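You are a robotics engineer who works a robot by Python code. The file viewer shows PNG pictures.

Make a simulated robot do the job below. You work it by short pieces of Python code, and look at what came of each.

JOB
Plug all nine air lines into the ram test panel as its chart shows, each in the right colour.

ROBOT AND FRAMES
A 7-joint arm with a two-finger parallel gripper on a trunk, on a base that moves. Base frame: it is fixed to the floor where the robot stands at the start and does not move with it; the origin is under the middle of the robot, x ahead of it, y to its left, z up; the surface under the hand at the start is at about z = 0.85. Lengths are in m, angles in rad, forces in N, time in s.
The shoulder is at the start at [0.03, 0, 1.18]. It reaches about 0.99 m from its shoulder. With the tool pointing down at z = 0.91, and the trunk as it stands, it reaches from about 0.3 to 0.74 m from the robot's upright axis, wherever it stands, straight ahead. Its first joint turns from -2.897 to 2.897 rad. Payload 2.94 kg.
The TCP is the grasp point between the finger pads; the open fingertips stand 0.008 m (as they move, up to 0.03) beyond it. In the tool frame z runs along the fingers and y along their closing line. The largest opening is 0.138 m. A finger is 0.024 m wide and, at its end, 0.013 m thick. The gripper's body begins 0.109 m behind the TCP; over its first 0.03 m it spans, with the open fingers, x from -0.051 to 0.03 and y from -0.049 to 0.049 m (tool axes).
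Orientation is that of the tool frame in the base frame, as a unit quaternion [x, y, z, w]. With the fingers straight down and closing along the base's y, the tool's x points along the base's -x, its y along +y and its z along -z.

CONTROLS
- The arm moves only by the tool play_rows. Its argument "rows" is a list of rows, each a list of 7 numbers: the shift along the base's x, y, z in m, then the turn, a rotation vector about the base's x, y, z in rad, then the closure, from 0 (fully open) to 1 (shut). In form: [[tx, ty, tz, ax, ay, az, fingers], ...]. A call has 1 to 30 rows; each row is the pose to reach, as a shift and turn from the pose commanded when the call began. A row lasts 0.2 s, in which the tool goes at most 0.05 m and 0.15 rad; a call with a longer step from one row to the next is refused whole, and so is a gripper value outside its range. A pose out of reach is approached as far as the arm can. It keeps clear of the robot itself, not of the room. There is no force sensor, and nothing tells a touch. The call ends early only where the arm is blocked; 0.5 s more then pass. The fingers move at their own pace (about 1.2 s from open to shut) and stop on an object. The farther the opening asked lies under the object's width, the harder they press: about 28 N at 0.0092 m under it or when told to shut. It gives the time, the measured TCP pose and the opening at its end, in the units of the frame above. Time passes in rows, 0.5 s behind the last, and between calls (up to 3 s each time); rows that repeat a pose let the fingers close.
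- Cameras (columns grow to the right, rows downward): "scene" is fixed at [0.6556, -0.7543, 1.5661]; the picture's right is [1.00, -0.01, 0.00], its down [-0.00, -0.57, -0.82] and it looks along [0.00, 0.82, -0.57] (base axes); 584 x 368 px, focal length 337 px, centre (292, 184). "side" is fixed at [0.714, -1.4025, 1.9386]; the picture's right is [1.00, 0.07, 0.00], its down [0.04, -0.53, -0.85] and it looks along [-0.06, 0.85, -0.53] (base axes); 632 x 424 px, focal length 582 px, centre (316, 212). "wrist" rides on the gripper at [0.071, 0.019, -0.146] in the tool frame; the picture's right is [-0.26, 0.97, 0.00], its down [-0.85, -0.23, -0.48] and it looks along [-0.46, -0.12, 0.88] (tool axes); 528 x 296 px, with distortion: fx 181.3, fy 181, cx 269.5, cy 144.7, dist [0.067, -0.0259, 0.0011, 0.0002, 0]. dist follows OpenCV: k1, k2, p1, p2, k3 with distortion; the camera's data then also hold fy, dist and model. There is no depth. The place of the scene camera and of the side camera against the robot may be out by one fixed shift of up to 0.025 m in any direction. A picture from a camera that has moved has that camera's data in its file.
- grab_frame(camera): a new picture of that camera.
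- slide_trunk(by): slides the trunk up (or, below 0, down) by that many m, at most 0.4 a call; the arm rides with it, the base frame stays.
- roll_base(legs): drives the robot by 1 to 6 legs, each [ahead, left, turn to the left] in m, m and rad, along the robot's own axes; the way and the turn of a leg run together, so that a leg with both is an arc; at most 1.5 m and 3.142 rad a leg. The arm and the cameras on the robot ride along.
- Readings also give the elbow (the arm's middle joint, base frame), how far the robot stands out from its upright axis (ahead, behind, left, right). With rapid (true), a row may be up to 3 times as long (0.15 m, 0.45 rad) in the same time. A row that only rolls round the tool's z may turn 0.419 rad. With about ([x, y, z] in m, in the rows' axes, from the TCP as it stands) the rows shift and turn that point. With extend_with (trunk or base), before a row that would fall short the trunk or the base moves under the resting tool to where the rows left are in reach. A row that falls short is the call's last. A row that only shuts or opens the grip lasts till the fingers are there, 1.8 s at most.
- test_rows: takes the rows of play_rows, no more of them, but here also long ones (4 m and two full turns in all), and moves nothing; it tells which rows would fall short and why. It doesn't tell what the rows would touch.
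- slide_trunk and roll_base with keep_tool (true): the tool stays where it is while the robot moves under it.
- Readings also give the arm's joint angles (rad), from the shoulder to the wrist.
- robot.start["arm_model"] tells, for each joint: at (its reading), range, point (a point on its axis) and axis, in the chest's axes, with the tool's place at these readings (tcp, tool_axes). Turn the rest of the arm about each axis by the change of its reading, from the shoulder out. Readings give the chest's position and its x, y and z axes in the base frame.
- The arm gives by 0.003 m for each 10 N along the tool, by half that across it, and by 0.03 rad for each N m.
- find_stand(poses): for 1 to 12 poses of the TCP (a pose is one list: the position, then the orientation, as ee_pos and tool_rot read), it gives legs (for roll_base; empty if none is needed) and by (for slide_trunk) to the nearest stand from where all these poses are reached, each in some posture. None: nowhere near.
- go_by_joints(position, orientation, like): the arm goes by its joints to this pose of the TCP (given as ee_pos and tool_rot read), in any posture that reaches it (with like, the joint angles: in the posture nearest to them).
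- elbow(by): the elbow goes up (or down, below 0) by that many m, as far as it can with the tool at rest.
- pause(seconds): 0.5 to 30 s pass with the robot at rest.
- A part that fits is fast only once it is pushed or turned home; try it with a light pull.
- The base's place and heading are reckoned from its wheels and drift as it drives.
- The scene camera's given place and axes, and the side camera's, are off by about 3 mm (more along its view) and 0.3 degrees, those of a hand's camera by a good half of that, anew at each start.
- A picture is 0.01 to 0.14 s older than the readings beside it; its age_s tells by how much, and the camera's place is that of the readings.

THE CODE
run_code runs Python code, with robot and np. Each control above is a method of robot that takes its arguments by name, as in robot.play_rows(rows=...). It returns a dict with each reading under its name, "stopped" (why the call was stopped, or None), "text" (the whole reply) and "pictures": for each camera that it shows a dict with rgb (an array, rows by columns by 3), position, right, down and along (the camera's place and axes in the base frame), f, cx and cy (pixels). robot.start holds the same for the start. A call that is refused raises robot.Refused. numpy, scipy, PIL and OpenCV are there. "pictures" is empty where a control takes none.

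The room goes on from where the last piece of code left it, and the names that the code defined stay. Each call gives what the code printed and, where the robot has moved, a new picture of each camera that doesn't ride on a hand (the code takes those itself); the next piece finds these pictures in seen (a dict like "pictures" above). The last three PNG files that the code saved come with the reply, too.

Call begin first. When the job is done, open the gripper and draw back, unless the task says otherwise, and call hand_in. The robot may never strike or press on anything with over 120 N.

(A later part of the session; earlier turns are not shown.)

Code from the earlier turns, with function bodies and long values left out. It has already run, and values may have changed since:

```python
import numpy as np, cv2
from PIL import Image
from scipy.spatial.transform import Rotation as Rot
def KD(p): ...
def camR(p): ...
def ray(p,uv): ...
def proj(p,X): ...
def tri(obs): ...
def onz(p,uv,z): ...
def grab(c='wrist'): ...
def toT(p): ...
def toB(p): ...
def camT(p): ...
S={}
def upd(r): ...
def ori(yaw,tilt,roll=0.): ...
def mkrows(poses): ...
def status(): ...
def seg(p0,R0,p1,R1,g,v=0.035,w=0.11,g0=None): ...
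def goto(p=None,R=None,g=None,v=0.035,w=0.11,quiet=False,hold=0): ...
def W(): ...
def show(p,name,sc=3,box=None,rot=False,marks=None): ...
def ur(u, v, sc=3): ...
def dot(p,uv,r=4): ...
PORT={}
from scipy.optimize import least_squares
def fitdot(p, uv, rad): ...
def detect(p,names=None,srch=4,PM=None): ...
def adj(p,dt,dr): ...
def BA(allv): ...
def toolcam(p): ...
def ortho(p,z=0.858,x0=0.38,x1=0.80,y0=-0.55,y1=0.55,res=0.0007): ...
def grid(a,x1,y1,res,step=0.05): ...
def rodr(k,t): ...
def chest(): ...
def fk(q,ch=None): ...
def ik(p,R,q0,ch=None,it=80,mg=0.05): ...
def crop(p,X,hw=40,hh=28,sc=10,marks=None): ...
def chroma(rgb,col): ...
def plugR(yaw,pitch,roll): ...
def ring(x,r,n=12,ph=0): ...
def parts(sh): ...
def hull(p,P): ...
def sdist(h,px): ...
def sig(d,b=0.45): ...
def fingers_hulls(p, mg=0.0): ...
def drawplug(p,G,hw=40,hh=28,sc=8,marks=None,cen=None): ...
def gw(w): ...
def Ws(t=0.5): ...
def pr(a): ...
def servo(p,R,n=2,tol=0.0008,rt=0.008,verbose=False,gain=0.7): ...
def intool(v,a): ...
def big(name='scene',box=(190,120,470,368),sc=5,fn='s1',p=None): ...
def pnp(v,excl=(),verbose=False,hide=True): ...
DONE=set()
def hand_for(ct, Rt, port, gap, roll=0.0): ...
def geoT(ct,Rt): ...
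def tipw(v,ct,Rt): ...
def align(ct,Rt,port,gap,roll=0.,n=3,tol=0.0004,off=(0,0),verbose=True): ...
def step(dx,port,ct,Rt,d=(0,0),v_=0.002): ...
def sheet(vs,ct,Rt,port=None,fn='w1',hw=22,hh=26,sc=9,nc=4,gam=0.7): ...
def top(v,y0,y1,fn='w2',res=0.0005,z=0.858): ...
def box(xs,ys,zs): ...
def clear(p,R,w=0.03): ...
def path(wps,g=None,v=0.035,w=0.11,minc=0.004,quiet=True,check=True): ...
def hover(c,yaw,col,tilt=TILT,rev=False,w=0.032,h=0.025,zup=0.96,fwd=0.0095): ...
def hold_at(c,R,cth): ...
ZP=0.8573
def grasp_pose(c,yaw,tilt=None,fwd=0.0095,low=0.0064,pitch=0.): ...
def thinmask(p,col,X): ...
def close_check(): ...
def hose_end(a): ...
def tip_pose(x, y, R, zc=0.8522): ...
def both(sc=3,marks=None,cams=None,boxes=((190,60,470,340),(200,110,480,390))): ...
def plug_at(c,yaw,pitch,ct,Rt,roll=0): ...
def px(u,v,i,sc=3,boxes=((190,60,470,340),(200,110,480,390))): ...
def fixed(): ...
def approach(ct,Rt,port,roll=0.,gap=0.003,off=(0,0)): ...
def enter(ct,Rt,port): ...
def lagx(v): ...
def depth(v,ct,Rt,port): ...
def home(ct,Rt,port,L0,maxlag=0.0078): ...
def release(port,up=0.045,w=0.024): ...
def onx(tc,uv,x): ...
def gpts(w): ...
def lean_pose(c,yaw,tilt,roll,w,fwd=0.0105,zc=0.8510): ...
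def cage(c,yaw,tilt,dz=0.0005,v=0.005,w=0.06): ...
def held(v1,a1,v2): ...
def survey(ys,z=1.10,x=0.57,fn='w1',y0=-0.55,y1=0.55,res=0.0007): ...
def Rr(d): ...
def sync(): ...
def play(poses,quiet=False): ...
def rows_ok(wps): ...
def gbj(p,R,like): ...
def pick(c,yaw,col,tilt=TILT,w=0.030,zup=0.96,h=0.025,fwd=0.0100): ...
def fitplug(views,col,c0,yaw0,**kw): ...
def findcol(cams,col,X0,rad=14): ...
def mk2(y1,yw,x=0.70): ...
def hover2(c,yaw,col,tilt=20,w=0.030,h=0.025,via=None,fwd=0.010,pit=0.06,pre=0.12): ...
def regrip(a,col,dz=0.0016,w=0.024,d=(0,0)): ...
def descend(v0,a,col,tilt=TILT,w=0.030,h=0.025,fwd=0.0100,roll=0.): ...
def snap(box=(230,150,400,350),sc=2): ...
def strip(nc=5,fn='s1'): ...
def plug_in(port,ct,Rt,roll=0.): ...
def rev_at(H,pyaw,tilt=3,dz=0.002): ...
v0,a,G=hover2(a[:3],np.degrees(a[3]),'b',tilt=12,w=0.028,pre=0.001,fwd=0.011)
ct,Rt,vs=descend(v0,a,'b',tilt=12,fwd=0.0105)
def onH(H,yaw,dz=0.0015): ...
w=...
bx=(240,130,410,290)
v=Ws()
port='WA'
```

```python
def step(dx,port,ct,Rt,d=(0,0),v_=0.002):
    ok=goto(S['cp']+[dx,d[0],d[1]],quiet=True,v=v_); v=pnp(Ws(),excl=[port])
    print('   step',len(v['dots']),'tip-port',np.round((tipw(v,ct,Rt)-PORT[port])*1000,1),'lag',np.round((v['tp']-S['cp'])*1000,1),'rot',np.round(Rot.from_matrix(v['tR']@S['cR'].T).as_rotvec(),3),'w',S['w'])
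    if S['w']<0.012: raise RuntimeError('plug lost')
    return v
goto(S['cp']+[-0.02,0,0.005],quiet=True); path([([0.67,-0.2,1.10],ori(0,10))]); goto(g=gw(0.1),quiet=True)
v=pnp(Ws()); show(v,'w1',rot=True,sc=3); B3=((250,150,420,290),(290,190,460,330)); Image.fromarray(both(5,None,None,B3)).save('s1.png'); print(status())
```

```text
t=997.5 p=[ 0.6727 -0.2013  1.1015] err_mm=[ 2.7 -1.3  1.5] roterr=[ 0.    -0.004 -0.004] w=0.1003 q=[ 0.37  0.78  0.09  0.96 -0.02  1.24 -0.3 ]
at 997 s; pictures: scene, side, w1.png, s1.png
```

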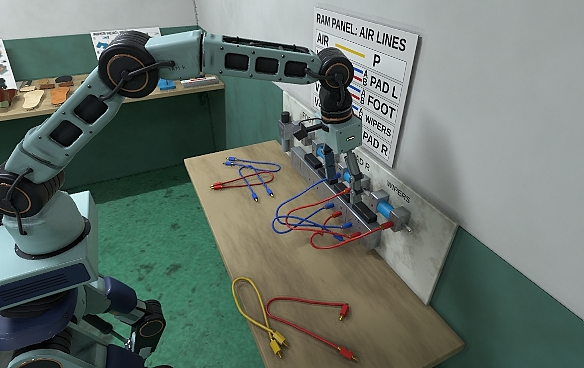

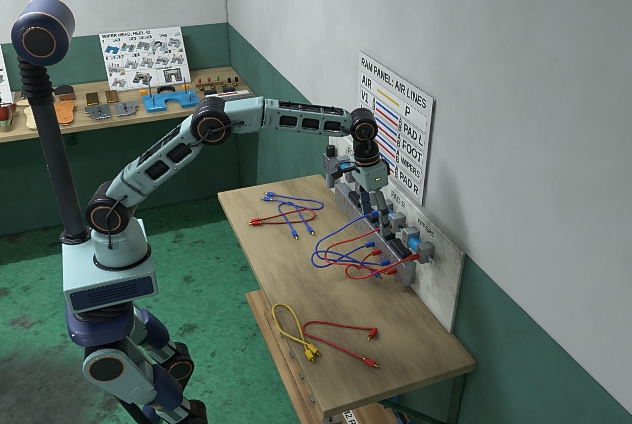

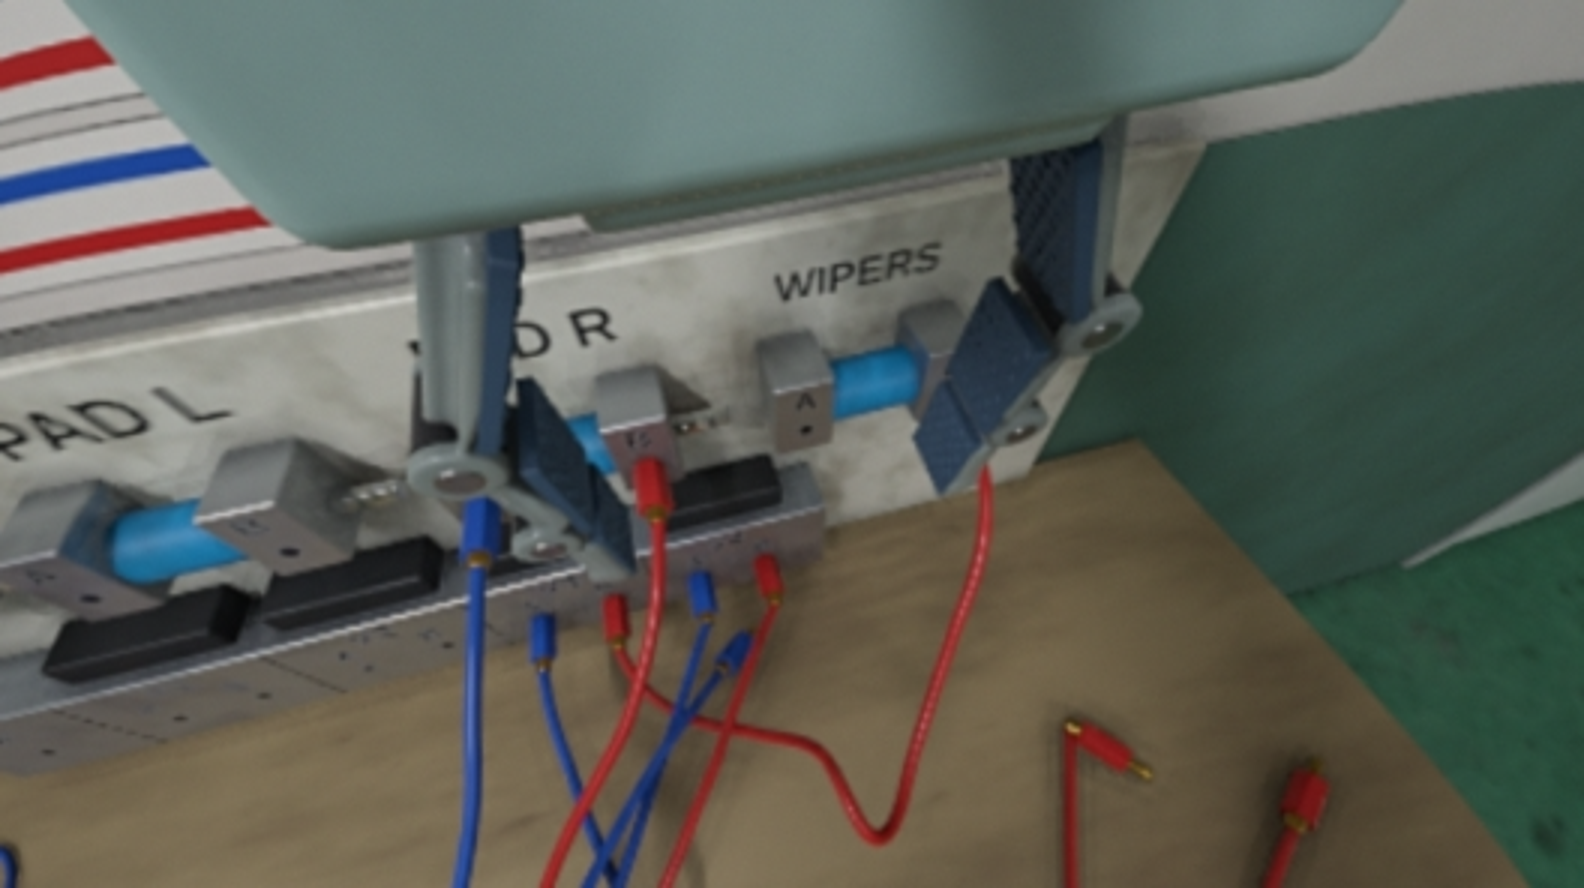

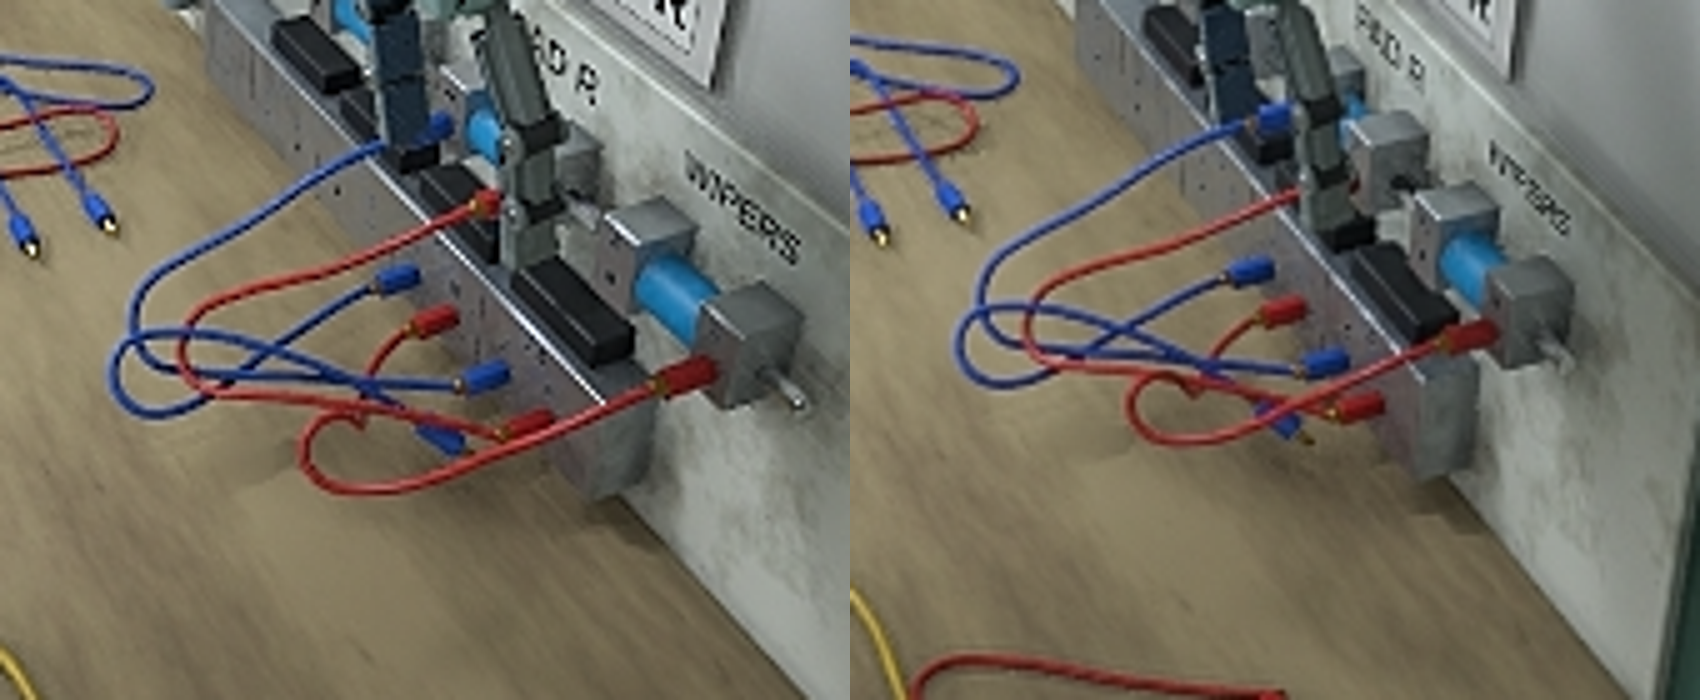

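```python
tv=[]
for pp,RR in (([0.56,-0.19,1.08],ori(15,5)),([0.55,0.04,1.07],ori(-25,5))):
    path([(pp,RR)],v=0.03); tv.append(pnp(Ws()))
show(tv[0],'w1',rot=True,sc=3); show(tv[1],'w2',rot=True,sc=3)
```

```text
at 1002 s; pictures: scene, side, w1.png, w2.png
```

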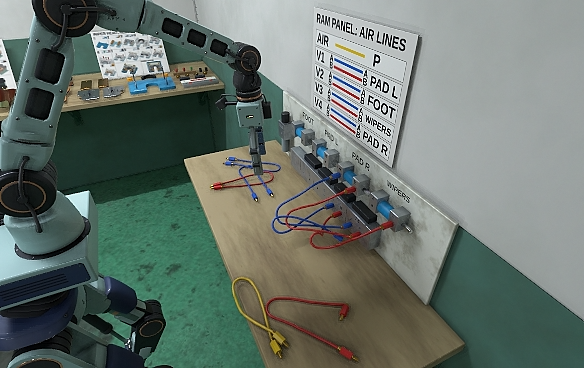

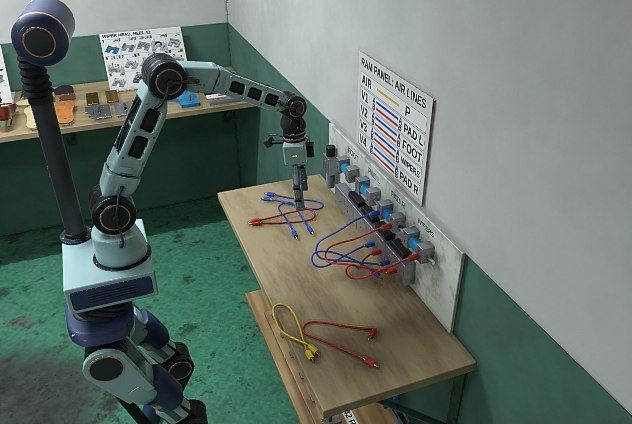

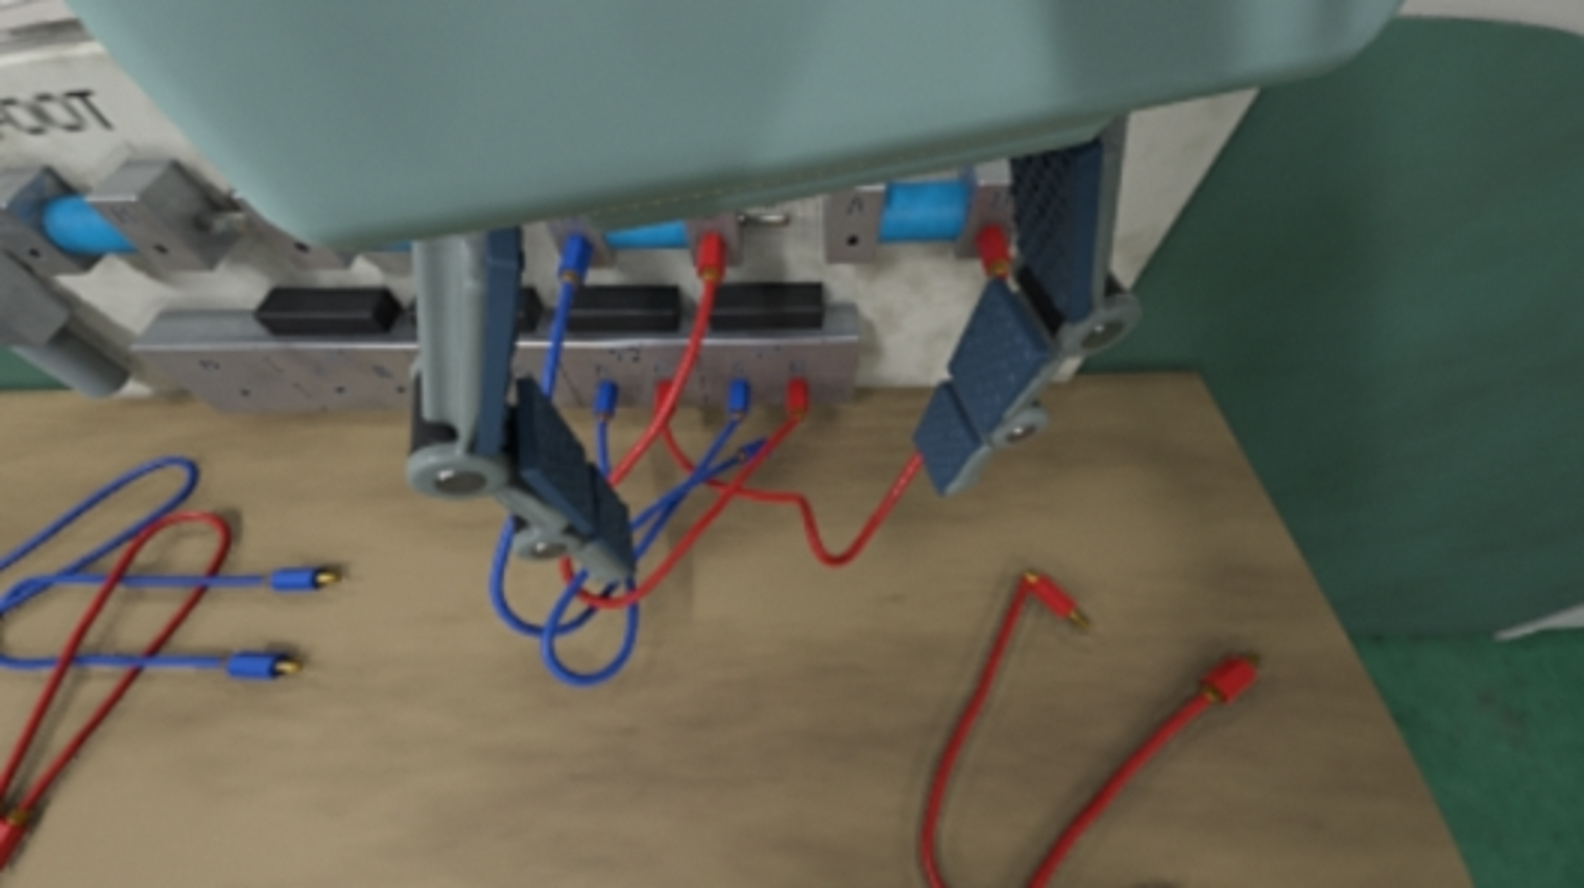

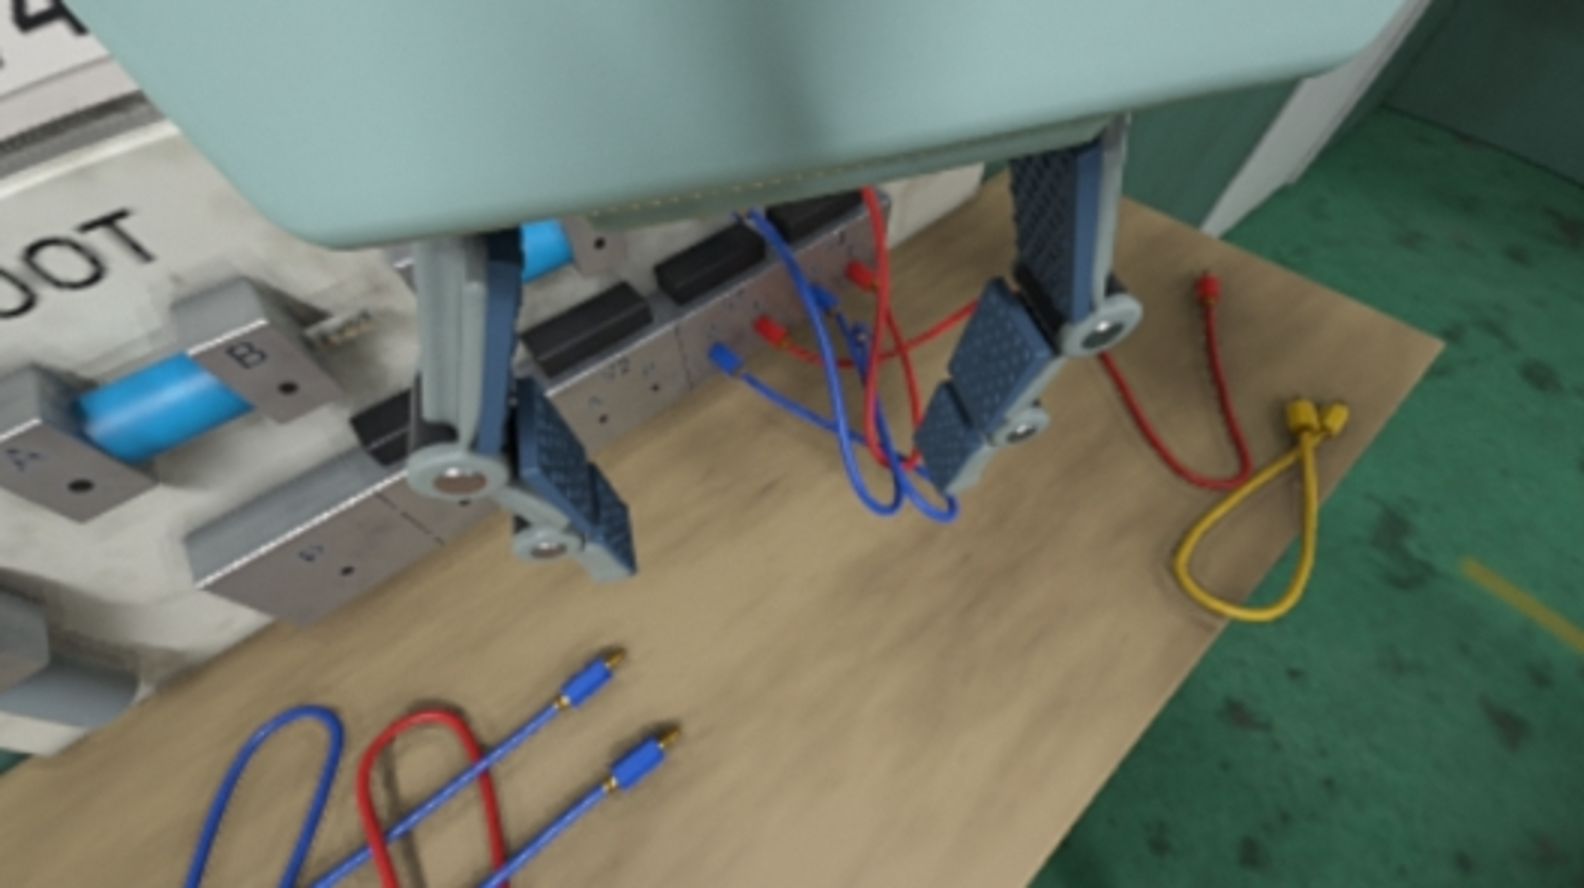

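```python
goto(g=0,quiet=True); tv=[]
for pp,RR in (([0.50,-0.02,1.03],ori(-30,12)),([0.50,-0.14,1.03],ori(40,12))):
    path([([pp[0],pp[1],1.07],RR),(pp,RR)],v=0.03); tv.append(pnp(Ws()))
show(tv[0],'w1',rot=True,sc=3); show(tv[1],'w2',rot=True,sc=3)
```

```text
at 1008 s; pictures: scene, side, w1.png, w2.png
```

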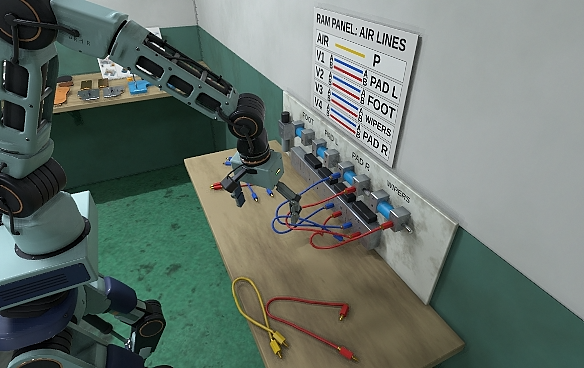

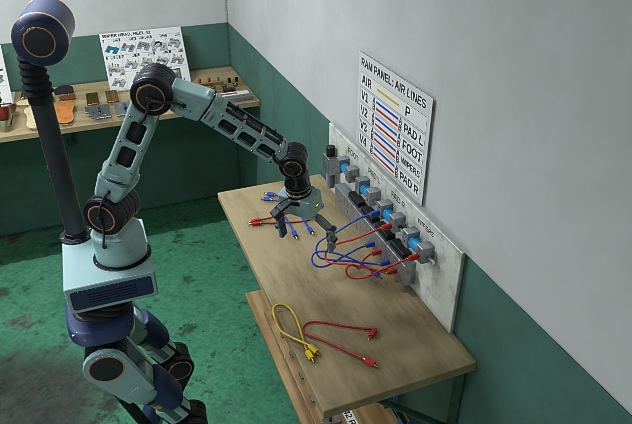

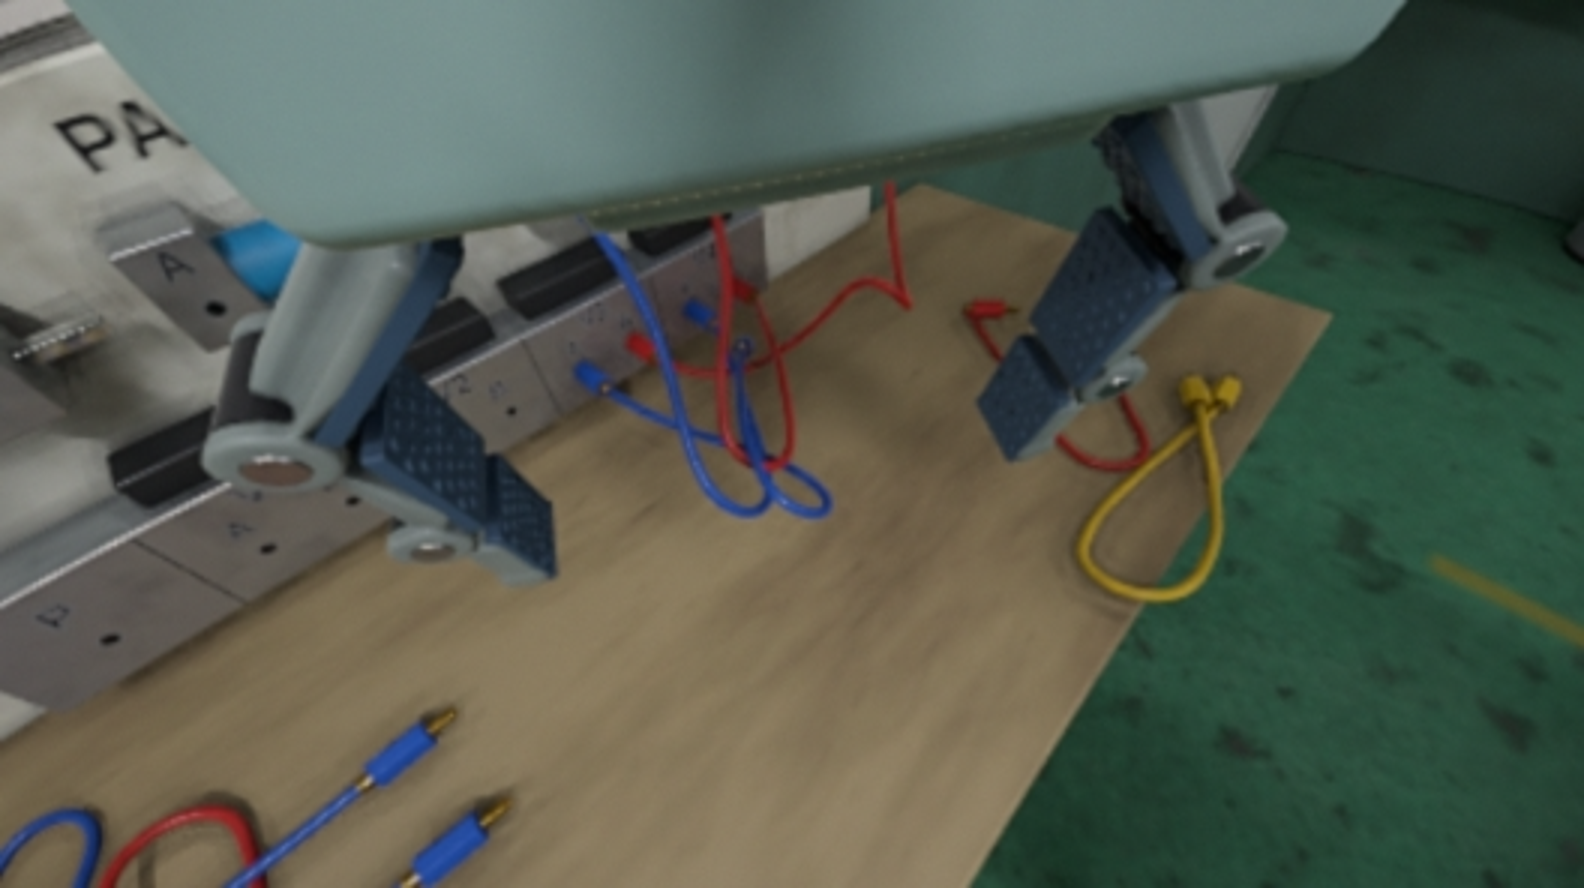

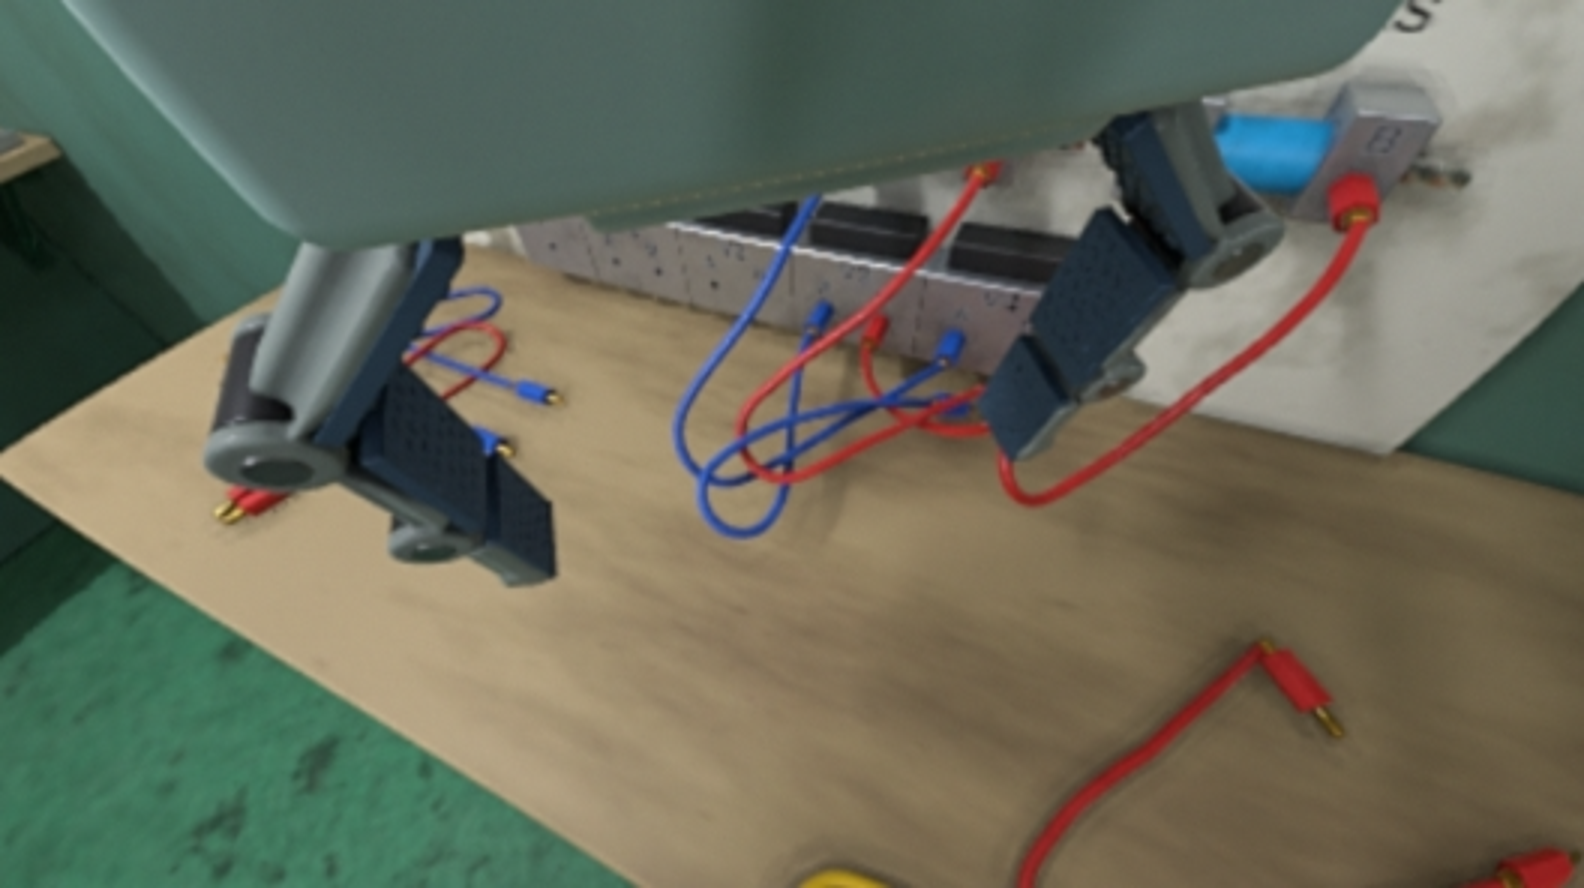

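```python
cams=fixed()
def pdist2(U,L):
    A=L[:-1];B=L[1:];d=B-A; t=np.clip(((U[:,None]-A)*d).sum(2)/(d*d).sum(1),0,1); return np.linalg.norm(U[:,None]-(A+t[...,None]*d),axis=2).min(1)
def fitcurve(X0,obs,n=30,fix=(0,),ws=300):
    X0=np.array(X0,float); s=np.r_[0,np.cumsum(np.linalg.norm(np.diff(X0,axis=0),axis=1))]; X=np.stack([np.interp(np.linspace(0,s[-1],n),s,X0[:,k]) for k in range(3)],1)
    def res(x):
        Y=x.reshape(-1,3); r=[pdist2(np.array(L),proj(c,Y)) for c,L in obs]; l=np.linalg.norm(np.diff(Y,axis=0),axis=1)
        return np.r_[np.concatenate(r),ws*np.diff(Y,2,axis=0).ravel(),500*np.diff(l),np.concatenate([2000*(Y[i]-X[i]) for i in fix]),20*l]
    so=least_squares(res,X.ravel(),x_scale=0.01,max_nfev=60); Y=so.x.reshape(-1,3)
    print('rms',[round(float(np.sqrt((pdist2(np.array(L),proj(c,Y))**2).mean())),2) for c,L in obs],'len',np.linalg.norm(np.diff(Y,axis=0),axis=1).sum()); return Y
U_=lambda L:[ur(*q) for q in L]; SC=lambda L:[(250+(u+.5)/5-.5,150+(v+.5)/5-.5) for u,v in L]
a3o=[(tv[0],U_([(607,388),(650,415),(700,437),(750,453),(790,468),(820,487),(829,503),(815,514),(792,508),(772,487),(755,445),(745,400),(741,350)])),
 (tv[1],U_([(812,330),(800,375),(792,430),(785,480),(775,515),(755,532),(735,533),(712,520),(702,495),(710,468),(740,443),(790,420),(850,405),(900,402),(940,403)])),
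 (cams[0],SC([(375,287),(320,318),(270,355),(220,388),(180,408),(150,414),(122,400),(110,375),(120,345),(150,332),(200,333),(270,350),(340,375),(415,422)]))]
Ya3=fitcurve([[.717,-.056,.9017],[.62,-.07,.89],[.54,-.09,.89],[.525,-.08,.92],[.55,-.075,.945],[.62,-.12,.93],[.695,-.17,.885]],a3o)
a4o=[(tv[0],U_([(600,237),(640,295),(672,370),(690,450),(715,497),(748,513),(768,497),(765,460)])),
 (tv[1],U_([(812,205),(770,280),(720,360),(685,410),(680,450),(698,472),(730,482),(800,452),(870,410),(940,365)])),
 (cams[0],SC([(375,148),(290,195),(200,250),(150,285),(133,320),(140,355),(170,373),(260,378),(360,382),(460,385)]))]
Ya4=fitcurve([[.717,-.075,1.0245],[.62,-.06,1.0],[.555,-.05,.96],[.55,-.06,.93],[.60,-.10,.91],[.717,-.156,.9017]],a4o,fix=(0,-1))
b4o=[(tv[0],U_([(718,220),(726,290),(724,370),(727,430),(745,458),(775,465),(790,440),(783,370),(760,305)])),
 (tv[1],U_([(980,178),(930,245),(860,315),(780,378),(745,420),(748,460),(785,478),(850,455),(920,418),(980,390)])),
 (cams[0],SC([(475,208),(400,240),(300,278),(225,300),(190,325),(183,360),(210,392),(300,400),(400,415),(500,433)]))]
Yb4=fitcurve([[.717,-.151,1.0245],[.62,-.13,1.0],[.56,-.11,.97],[.555,-.12,.94],[.60,-.15,.92],[.717,-.2,.9017]],b4o,fix=(0,-1))
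print(np.round(np.c_[Ya3,Ya4,Yb4],3))
```

```text
rms [1.01, 0.98, 0.95] len 0.43152021040710414
rms [0.11, 0.28, 0.43] len 0.39949936539662967
rms [0.16, 0.43, 0.4] len 0.39824452947693595
[[ 0.717 -0.056  0.902  0.717 -0.075  1.025  0.717 -0.151  1.025]
 [ 0.7   -0.06   0.899  0.701 -0.074  1.02   0.702 -0.148  1.018]
 [ 0.684 -0.064  0.897  0.685 -0.073  1.015  0.688 -0.144  1.012]
 [ 0.667 -0.068  0.895  0.671 -0.071  1.008  0.674 -0.138  1.005]
 [ 0.652 -0.073  0.894  0.657 -0.069  1.     0.663 -0.131  0.996]
 [ 0.637 -0.079  0.894  0.644 -0.065  0.992  0.652 -0.123  0.988]
 [ 0.623 -0.086  0.894  0.632 -0.061  0.983  0.643 -0.114  0.979]
 [ 0.61  -0.091  0.892  0.621 -0.057  0.974  0.635 -0.105  0.97 ]
 [ 0.597 -0.091  0.885  0.612 -0.051  0.964  0.627 -0.095  0.963]
 [ 0.585 -0.089  0.878  0.603 -0.045  0.956  0.62  -0.086  0.955]
 [ 0.573 -0.088  0.875  0.594 -0.04   0.948  0.613 -0.079  0.948]
 [ 0.56  -0.087  0.878  0.585 -0.037  0.941  0.606 -0.072  0.94 ]
 [ 0.551 -0.085  0.886  0.577 -0.036  0.933  0.599 -0.068  0.933]
 [ 0.543 -0.084  0.897  0.57  -0.038  0.926  0.592 -0.068  0.926]
 [ 0.537 -0.082  0.908  0.566 -0.043  0.918  0.586 -0.071  0.919]
 [ 0.535 -0.08   0.919  0.564 -0.05   0.912  0.582 -0.076  0.913]
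 [ 0.536 -0.077  0.929  0.565 -0.058  0.906  0.581 -0.084  0.908]
 [ 0.542 -0.074  0.936  0.569 -0.067  0.903  0.583 -0.094  0.905]
 [ 0.552 -0.072  0.939  0.576 -0.075  0.9    0.587 -0.103  0.905]
 [ 0.564 -0.074  0.938  0.585 -0.082  0.9    0.594 -0.112  0.906]
 [ 0.576 -0.077  0.936  0.595 -0.089  0.9    0.603 -0.121  0.908]
 [ 0.589 -0.082  0.933  0.607 -0.095  0.901  0.613 -0.129  0.91 ]
 [ 0.603 -0.089  0.93   0.619 -0.102  0.901  0.624 -0.138  0.912]
 [ 0.617 -0.097  0.926  0.632 -0.11   0.902  0.636 -0.146  0.913]
 [ 0.631 -0.106  0.921  0.645 -0.117  0.902  0.649 -0.155  0.913]
 [ 0.645 -0.116  0.916  0.659 -0.125  0.902  0.662 -0.164  0.912]
 [ 0.658 -0.126  0.909  0.673 -0.132  0.902  0.676 -0.172  0.91 ]
 [ 0.671 -0.138  0.902  0.688 -0.14   0.902  0.69  -0.181  0.908]
 [ 0.684 -0.15   0.895  0.702 -0.148  0.902  0.704 -0.19   0.905]
 [ 0.696 -0.163  0.887  0.717 -0.156  0.902  0.717 -0.2    0.902]]
at 1008 s; pictures: none, as the robot has not moved
```

```python
goto(g=gw(0.024),quiet=True); R=ori(-3,10); Hh=np.array([0.550,-0.0735,0.9385]); p=Hh-R@np.array([0,0,0.012])
path([([0.53,-0.09,1.04],R),(p+[0,0,0.035],R)],v=0.025); v0=Ws(); err=v0['tp']-S['cp']
i0=crop(v0,Hh,50,40,8,marks=proj(v0,Ya3[12:24]))
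path([(p-err,R)],v=0.01); v1=servo(p,R,n=1); i1=crop(v1,Hh,50,40,8,marks=proj(v1,Ya3[12:24])); Image.fromarray(np.hstack([i0,i1])).save('w1.png'); print(status())
```

```text
t=1015.2 p=[ 0.5477 -0.0733  0.9506] err_mm=[ 1.3 -1.7  1.6] roterr=[ 0.007 -0.001  0.002] w=0.0237 q=[ 0.18  0.53  0.04  1.86 -0.    0.57 -0.09]
at 1015 s; pictures: scene, side, w1.png
```

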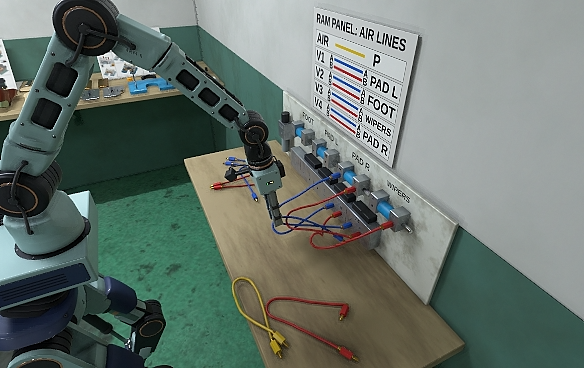

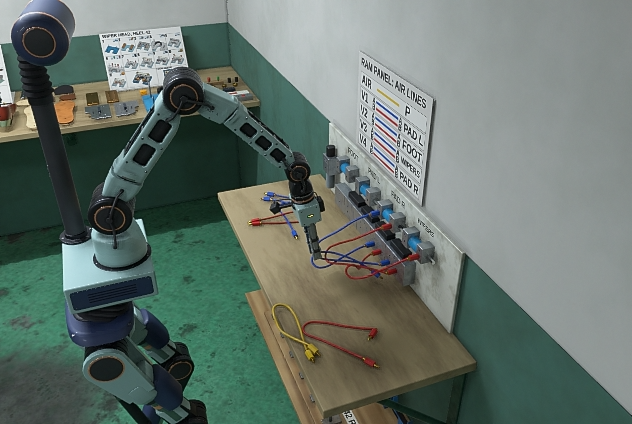

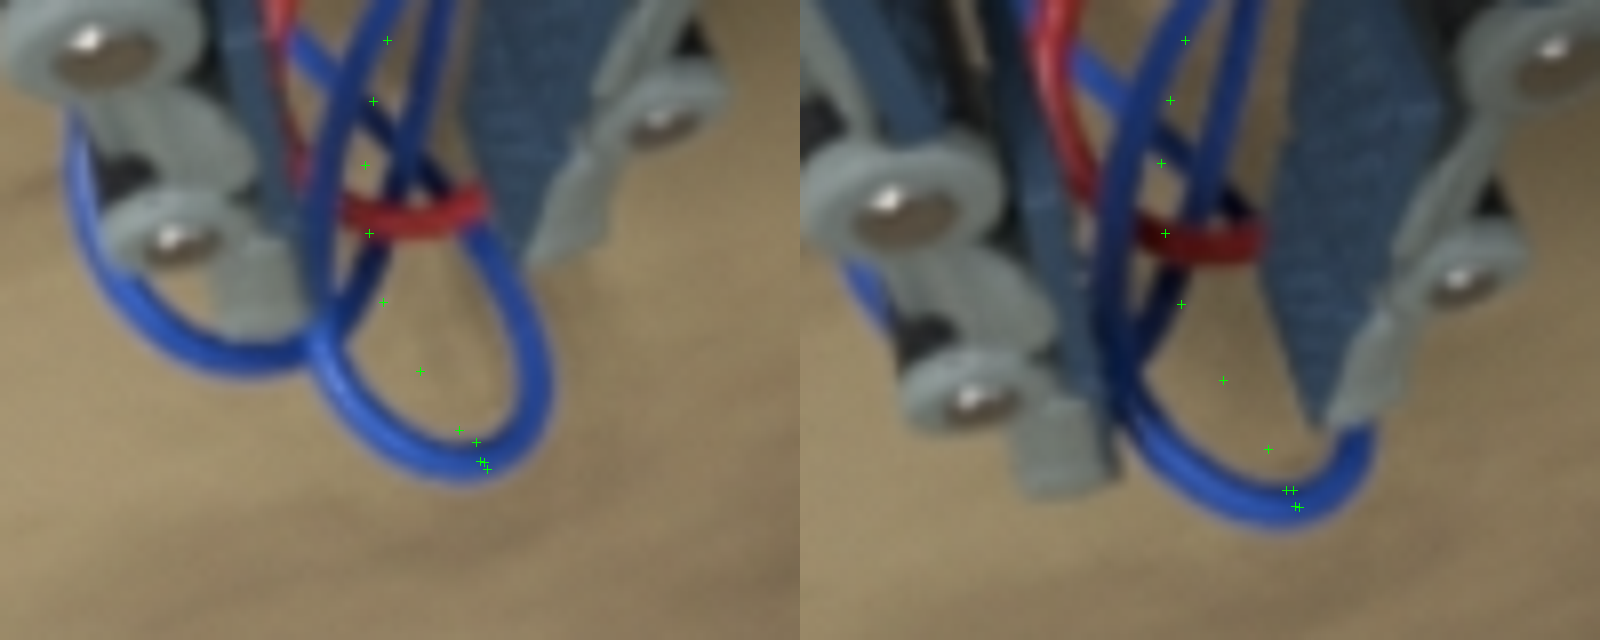

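```python
def CRP(v,X,L,hw=50,hh=40,sc=8,du=0):
    u0,v0_=np.round(proj(v,X)[0]).astype(int); return [(u0-hw+(2*hw*sc-1-(u-du)+.5)/sc-.5,v0_-hh+(2*hh*sc-1-w+.5)/sc-.5) for u,w in L]
o2=[(v0,CRP(v0,Hh,[(385,10),(345,90),(322,180),(316,270),(325,350),(360,410),(410,455),(465,468),(515,445),(540,385),(525,310),(485,240),(420,175),(360,110),(300,55)])),
    (v1,CRP(v1,Hh,[(385,10),(345,90),(320,180),(312,270),(320,370),(360,440),(420,490),(485,515),(535,490),(558,435),(430,195),(360,130),(290,70)]))]
Ya3=fitcurve([[.717,-.056,.9017],[.62,-.08,.885],[.56,-.10,.88],[.535,-.085,.895],[.55,-.06,.915],[.62,-.10,.92],[.695,-.17,.885]],a3o+o2,n=34)
print(np.round(Ya3,3))
```

```text
rms [0.54, 0.53, 0.54, 0.36, 0.5] len 0.4147477738171277
[[ 0.717 -0.056  0.902]
 [ 0.701 -0.06   0.899]
 [ 0.684 -0.064  0.897]
 [ 0.668 -0.068  0.895]
 [ 0.652 -0.073  0.894]
 [ 0.637 -0.079  0.895]
 [ 0.623 -0.085  0.895]
 [ 0.609 -0.089  0.895]
 [ 0.596 -0.094  0.895]
 [ 0.584 -0.097  0.895]
 [ 0.572 -0.1    0.894]
 [ 0.562 -0.1    0.895]
 [ 0.552 -0.097  0.896]
 [ 0.545 -0.093  0.898]
 [ 0.54  -0.087  0.902]
 [ 0.538 -0.08   0.906]
 [ 0.539 -0.074  0.911]
 [ 0.543 -0.068  0.916]
 [ 0.55  -0.064  0.921]
 [ 0.558 -0.064  0.925]
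 [ 0.567 -0.066  0.927]
 [ 0.577 -0.07   0.929]
 [ 0.586 -0.075  0.929]
 [ 0.596 -0.081  0.929]
 [ 0.607 -0.088  0.928]
 [ 0.617 -0.096  0.926]
 [ 0.627 -0.104  0.924]
 [ 0.637 -0.112  0.92 ]
 [ 0.648 -0.12   0.916]
 [ 0.658 -0.128  0.911]
 [ 0.668 -0.137  0.905]
 [ 0.678 -0.145  0.898]
 [ 0.688 -0.154  0.891]
 [ 0.698 -0.163  0.885]]
at 1015 s; pictures: none, as the robot has not moved
```

```python
R=ori(20,5); Hh=np.array([0.5485,-0.0645,0.920]); p=Hh-R@np.array([0,0,0.019]); err=v1['tp']-S['cp']
path([(S['cp']+[0,0,0.02],None),(p-err+[0,0,0.03],R)],v=0.015); v0=Ws(); i0=crop(v0,Hh,50,40,6,marks=proj(v0,Ya3[12:24]))
path([(p-err,R)],v=0.008); v1=servo(p,R,n=1); i1=crop(v1,Hh,50,40,6,marks=proj(v1,Ya3[12:24]))
goto(g=gw(0.011),quiet=True); goto(g=1.0,hold=2,quiet=True); v2=Ws(); Image.fromarray(np.hstack([i0,i1,crop(v2,Hh,50,40,6)])).save('w1.png'); print(status())
```

```text
t=1023.2 p=[ 0.5484 -0.0645  0.9373] err_mm=[ 2.7 -0.7 -0.7] roterr=[-0.003 -0.004  0.002] w=0.0046 q=[ 0.26  0.61  0.15  1.77 -0.07  0.69 -0.44]
at 1023 s; pictures: scene, side, w1.png
```

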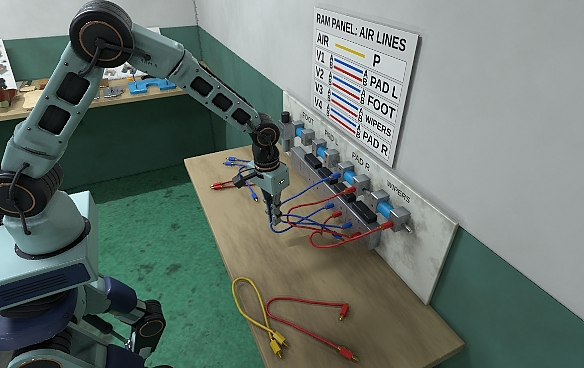

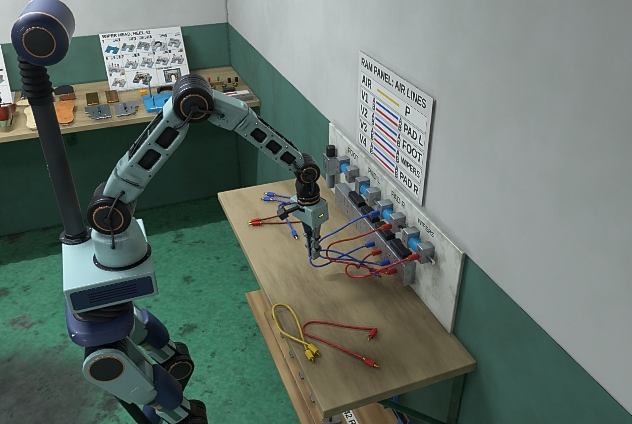

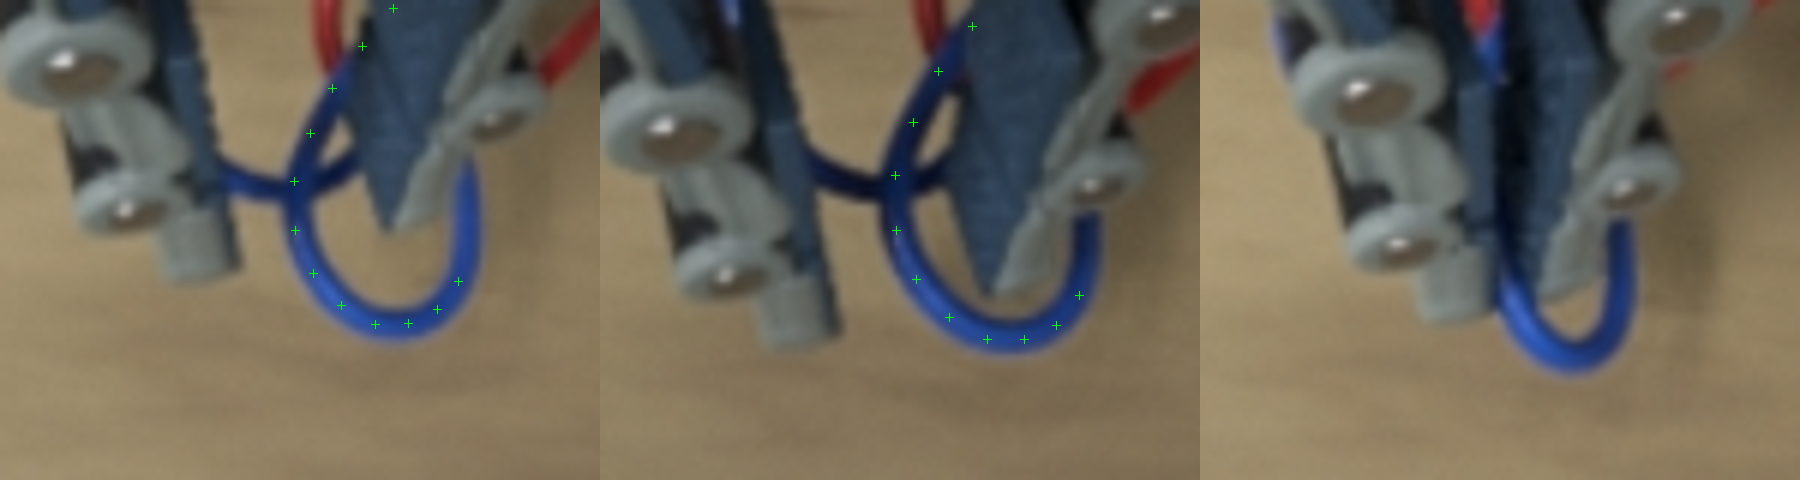

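```python
def G_(c,yaw,tilt=5): R=ori(yaw,tilt); return np.array(c)-R@np.array([0,0,0.019]),R
ims=[]; bx=(230,150,390,280)
for q_ in (G_([0.522,-0.052,0.945],15),G_([0.525,0.015,0.965],-8),G_([0.56,0.072,0.975],-30)):
    path([q_],v=0.008,w=0.05); snap(bx,3); print(S['w'])
    if S['w']<0.002: break
strip(3); v=Ws(); show(v,'w1',rot=True,sc=3)
```

```text
0.0051
0.0054
0.004
at 1034 s; pictures: scene, side, s1.png, w1.png
```

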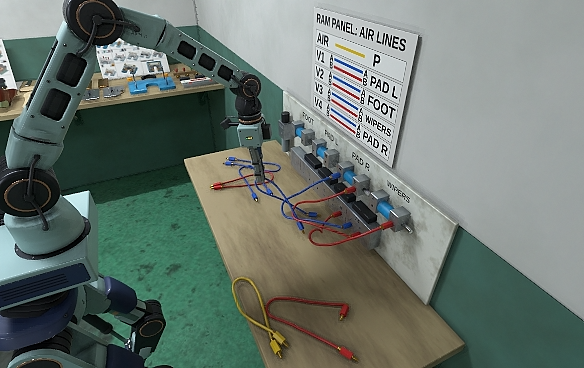

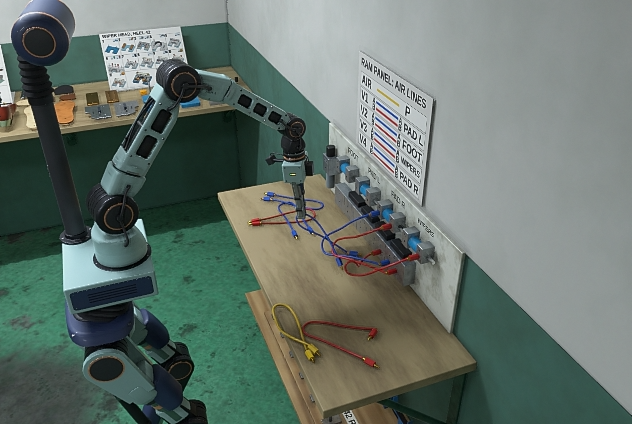

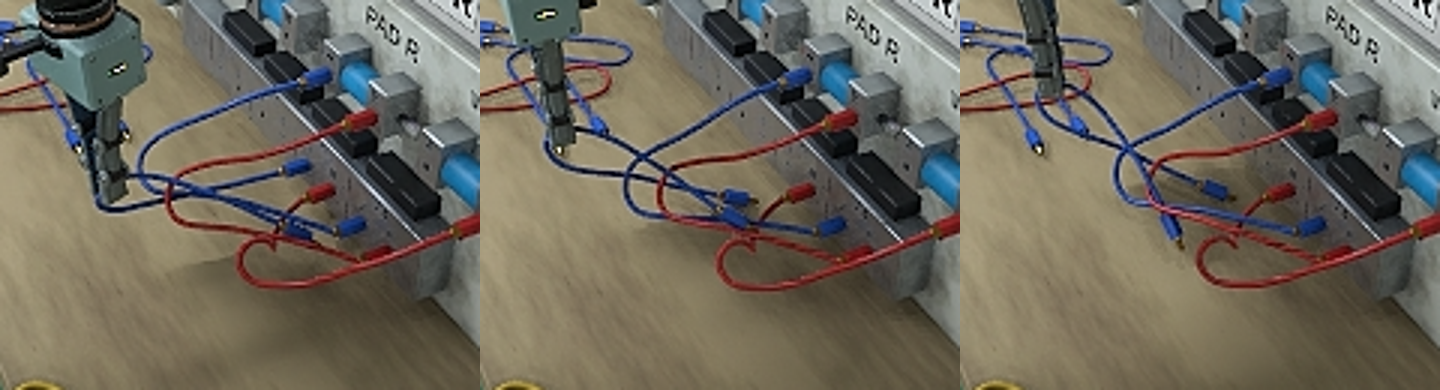

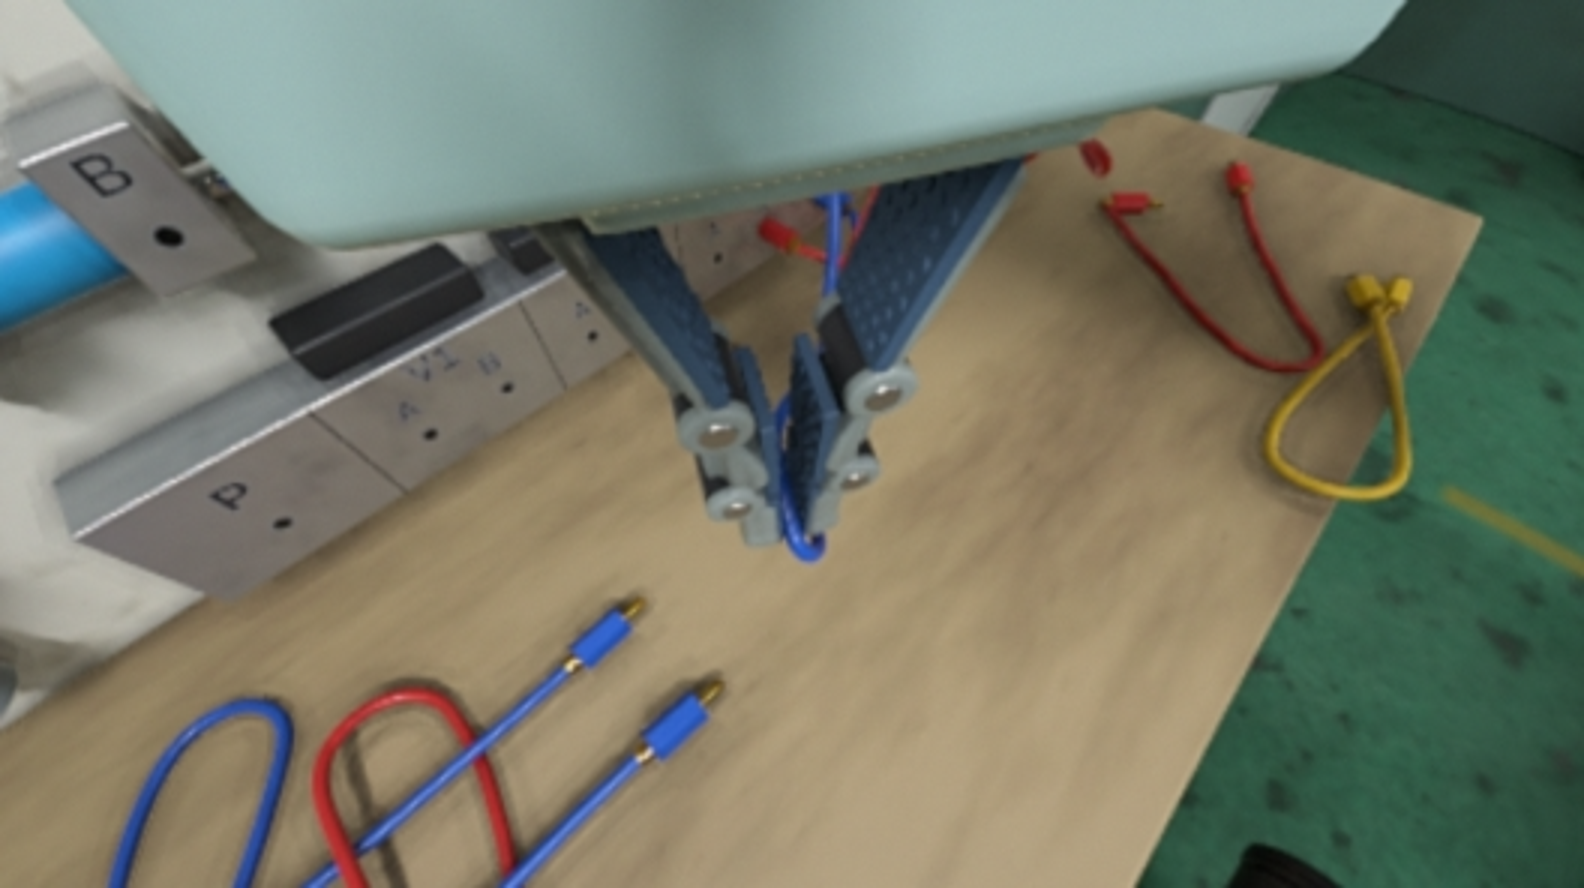

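```python
DONE.discard('V3A'); B3=((240,160,370,255),(280,200,410,295)); Image.fromarray(np.vstack([show(c_,None,sc=9,box=b_) for c_,b_ in zip(fixed(),B3)])).save('s1.png')
```

```text
at 1038 s; pictures: s1.png
```

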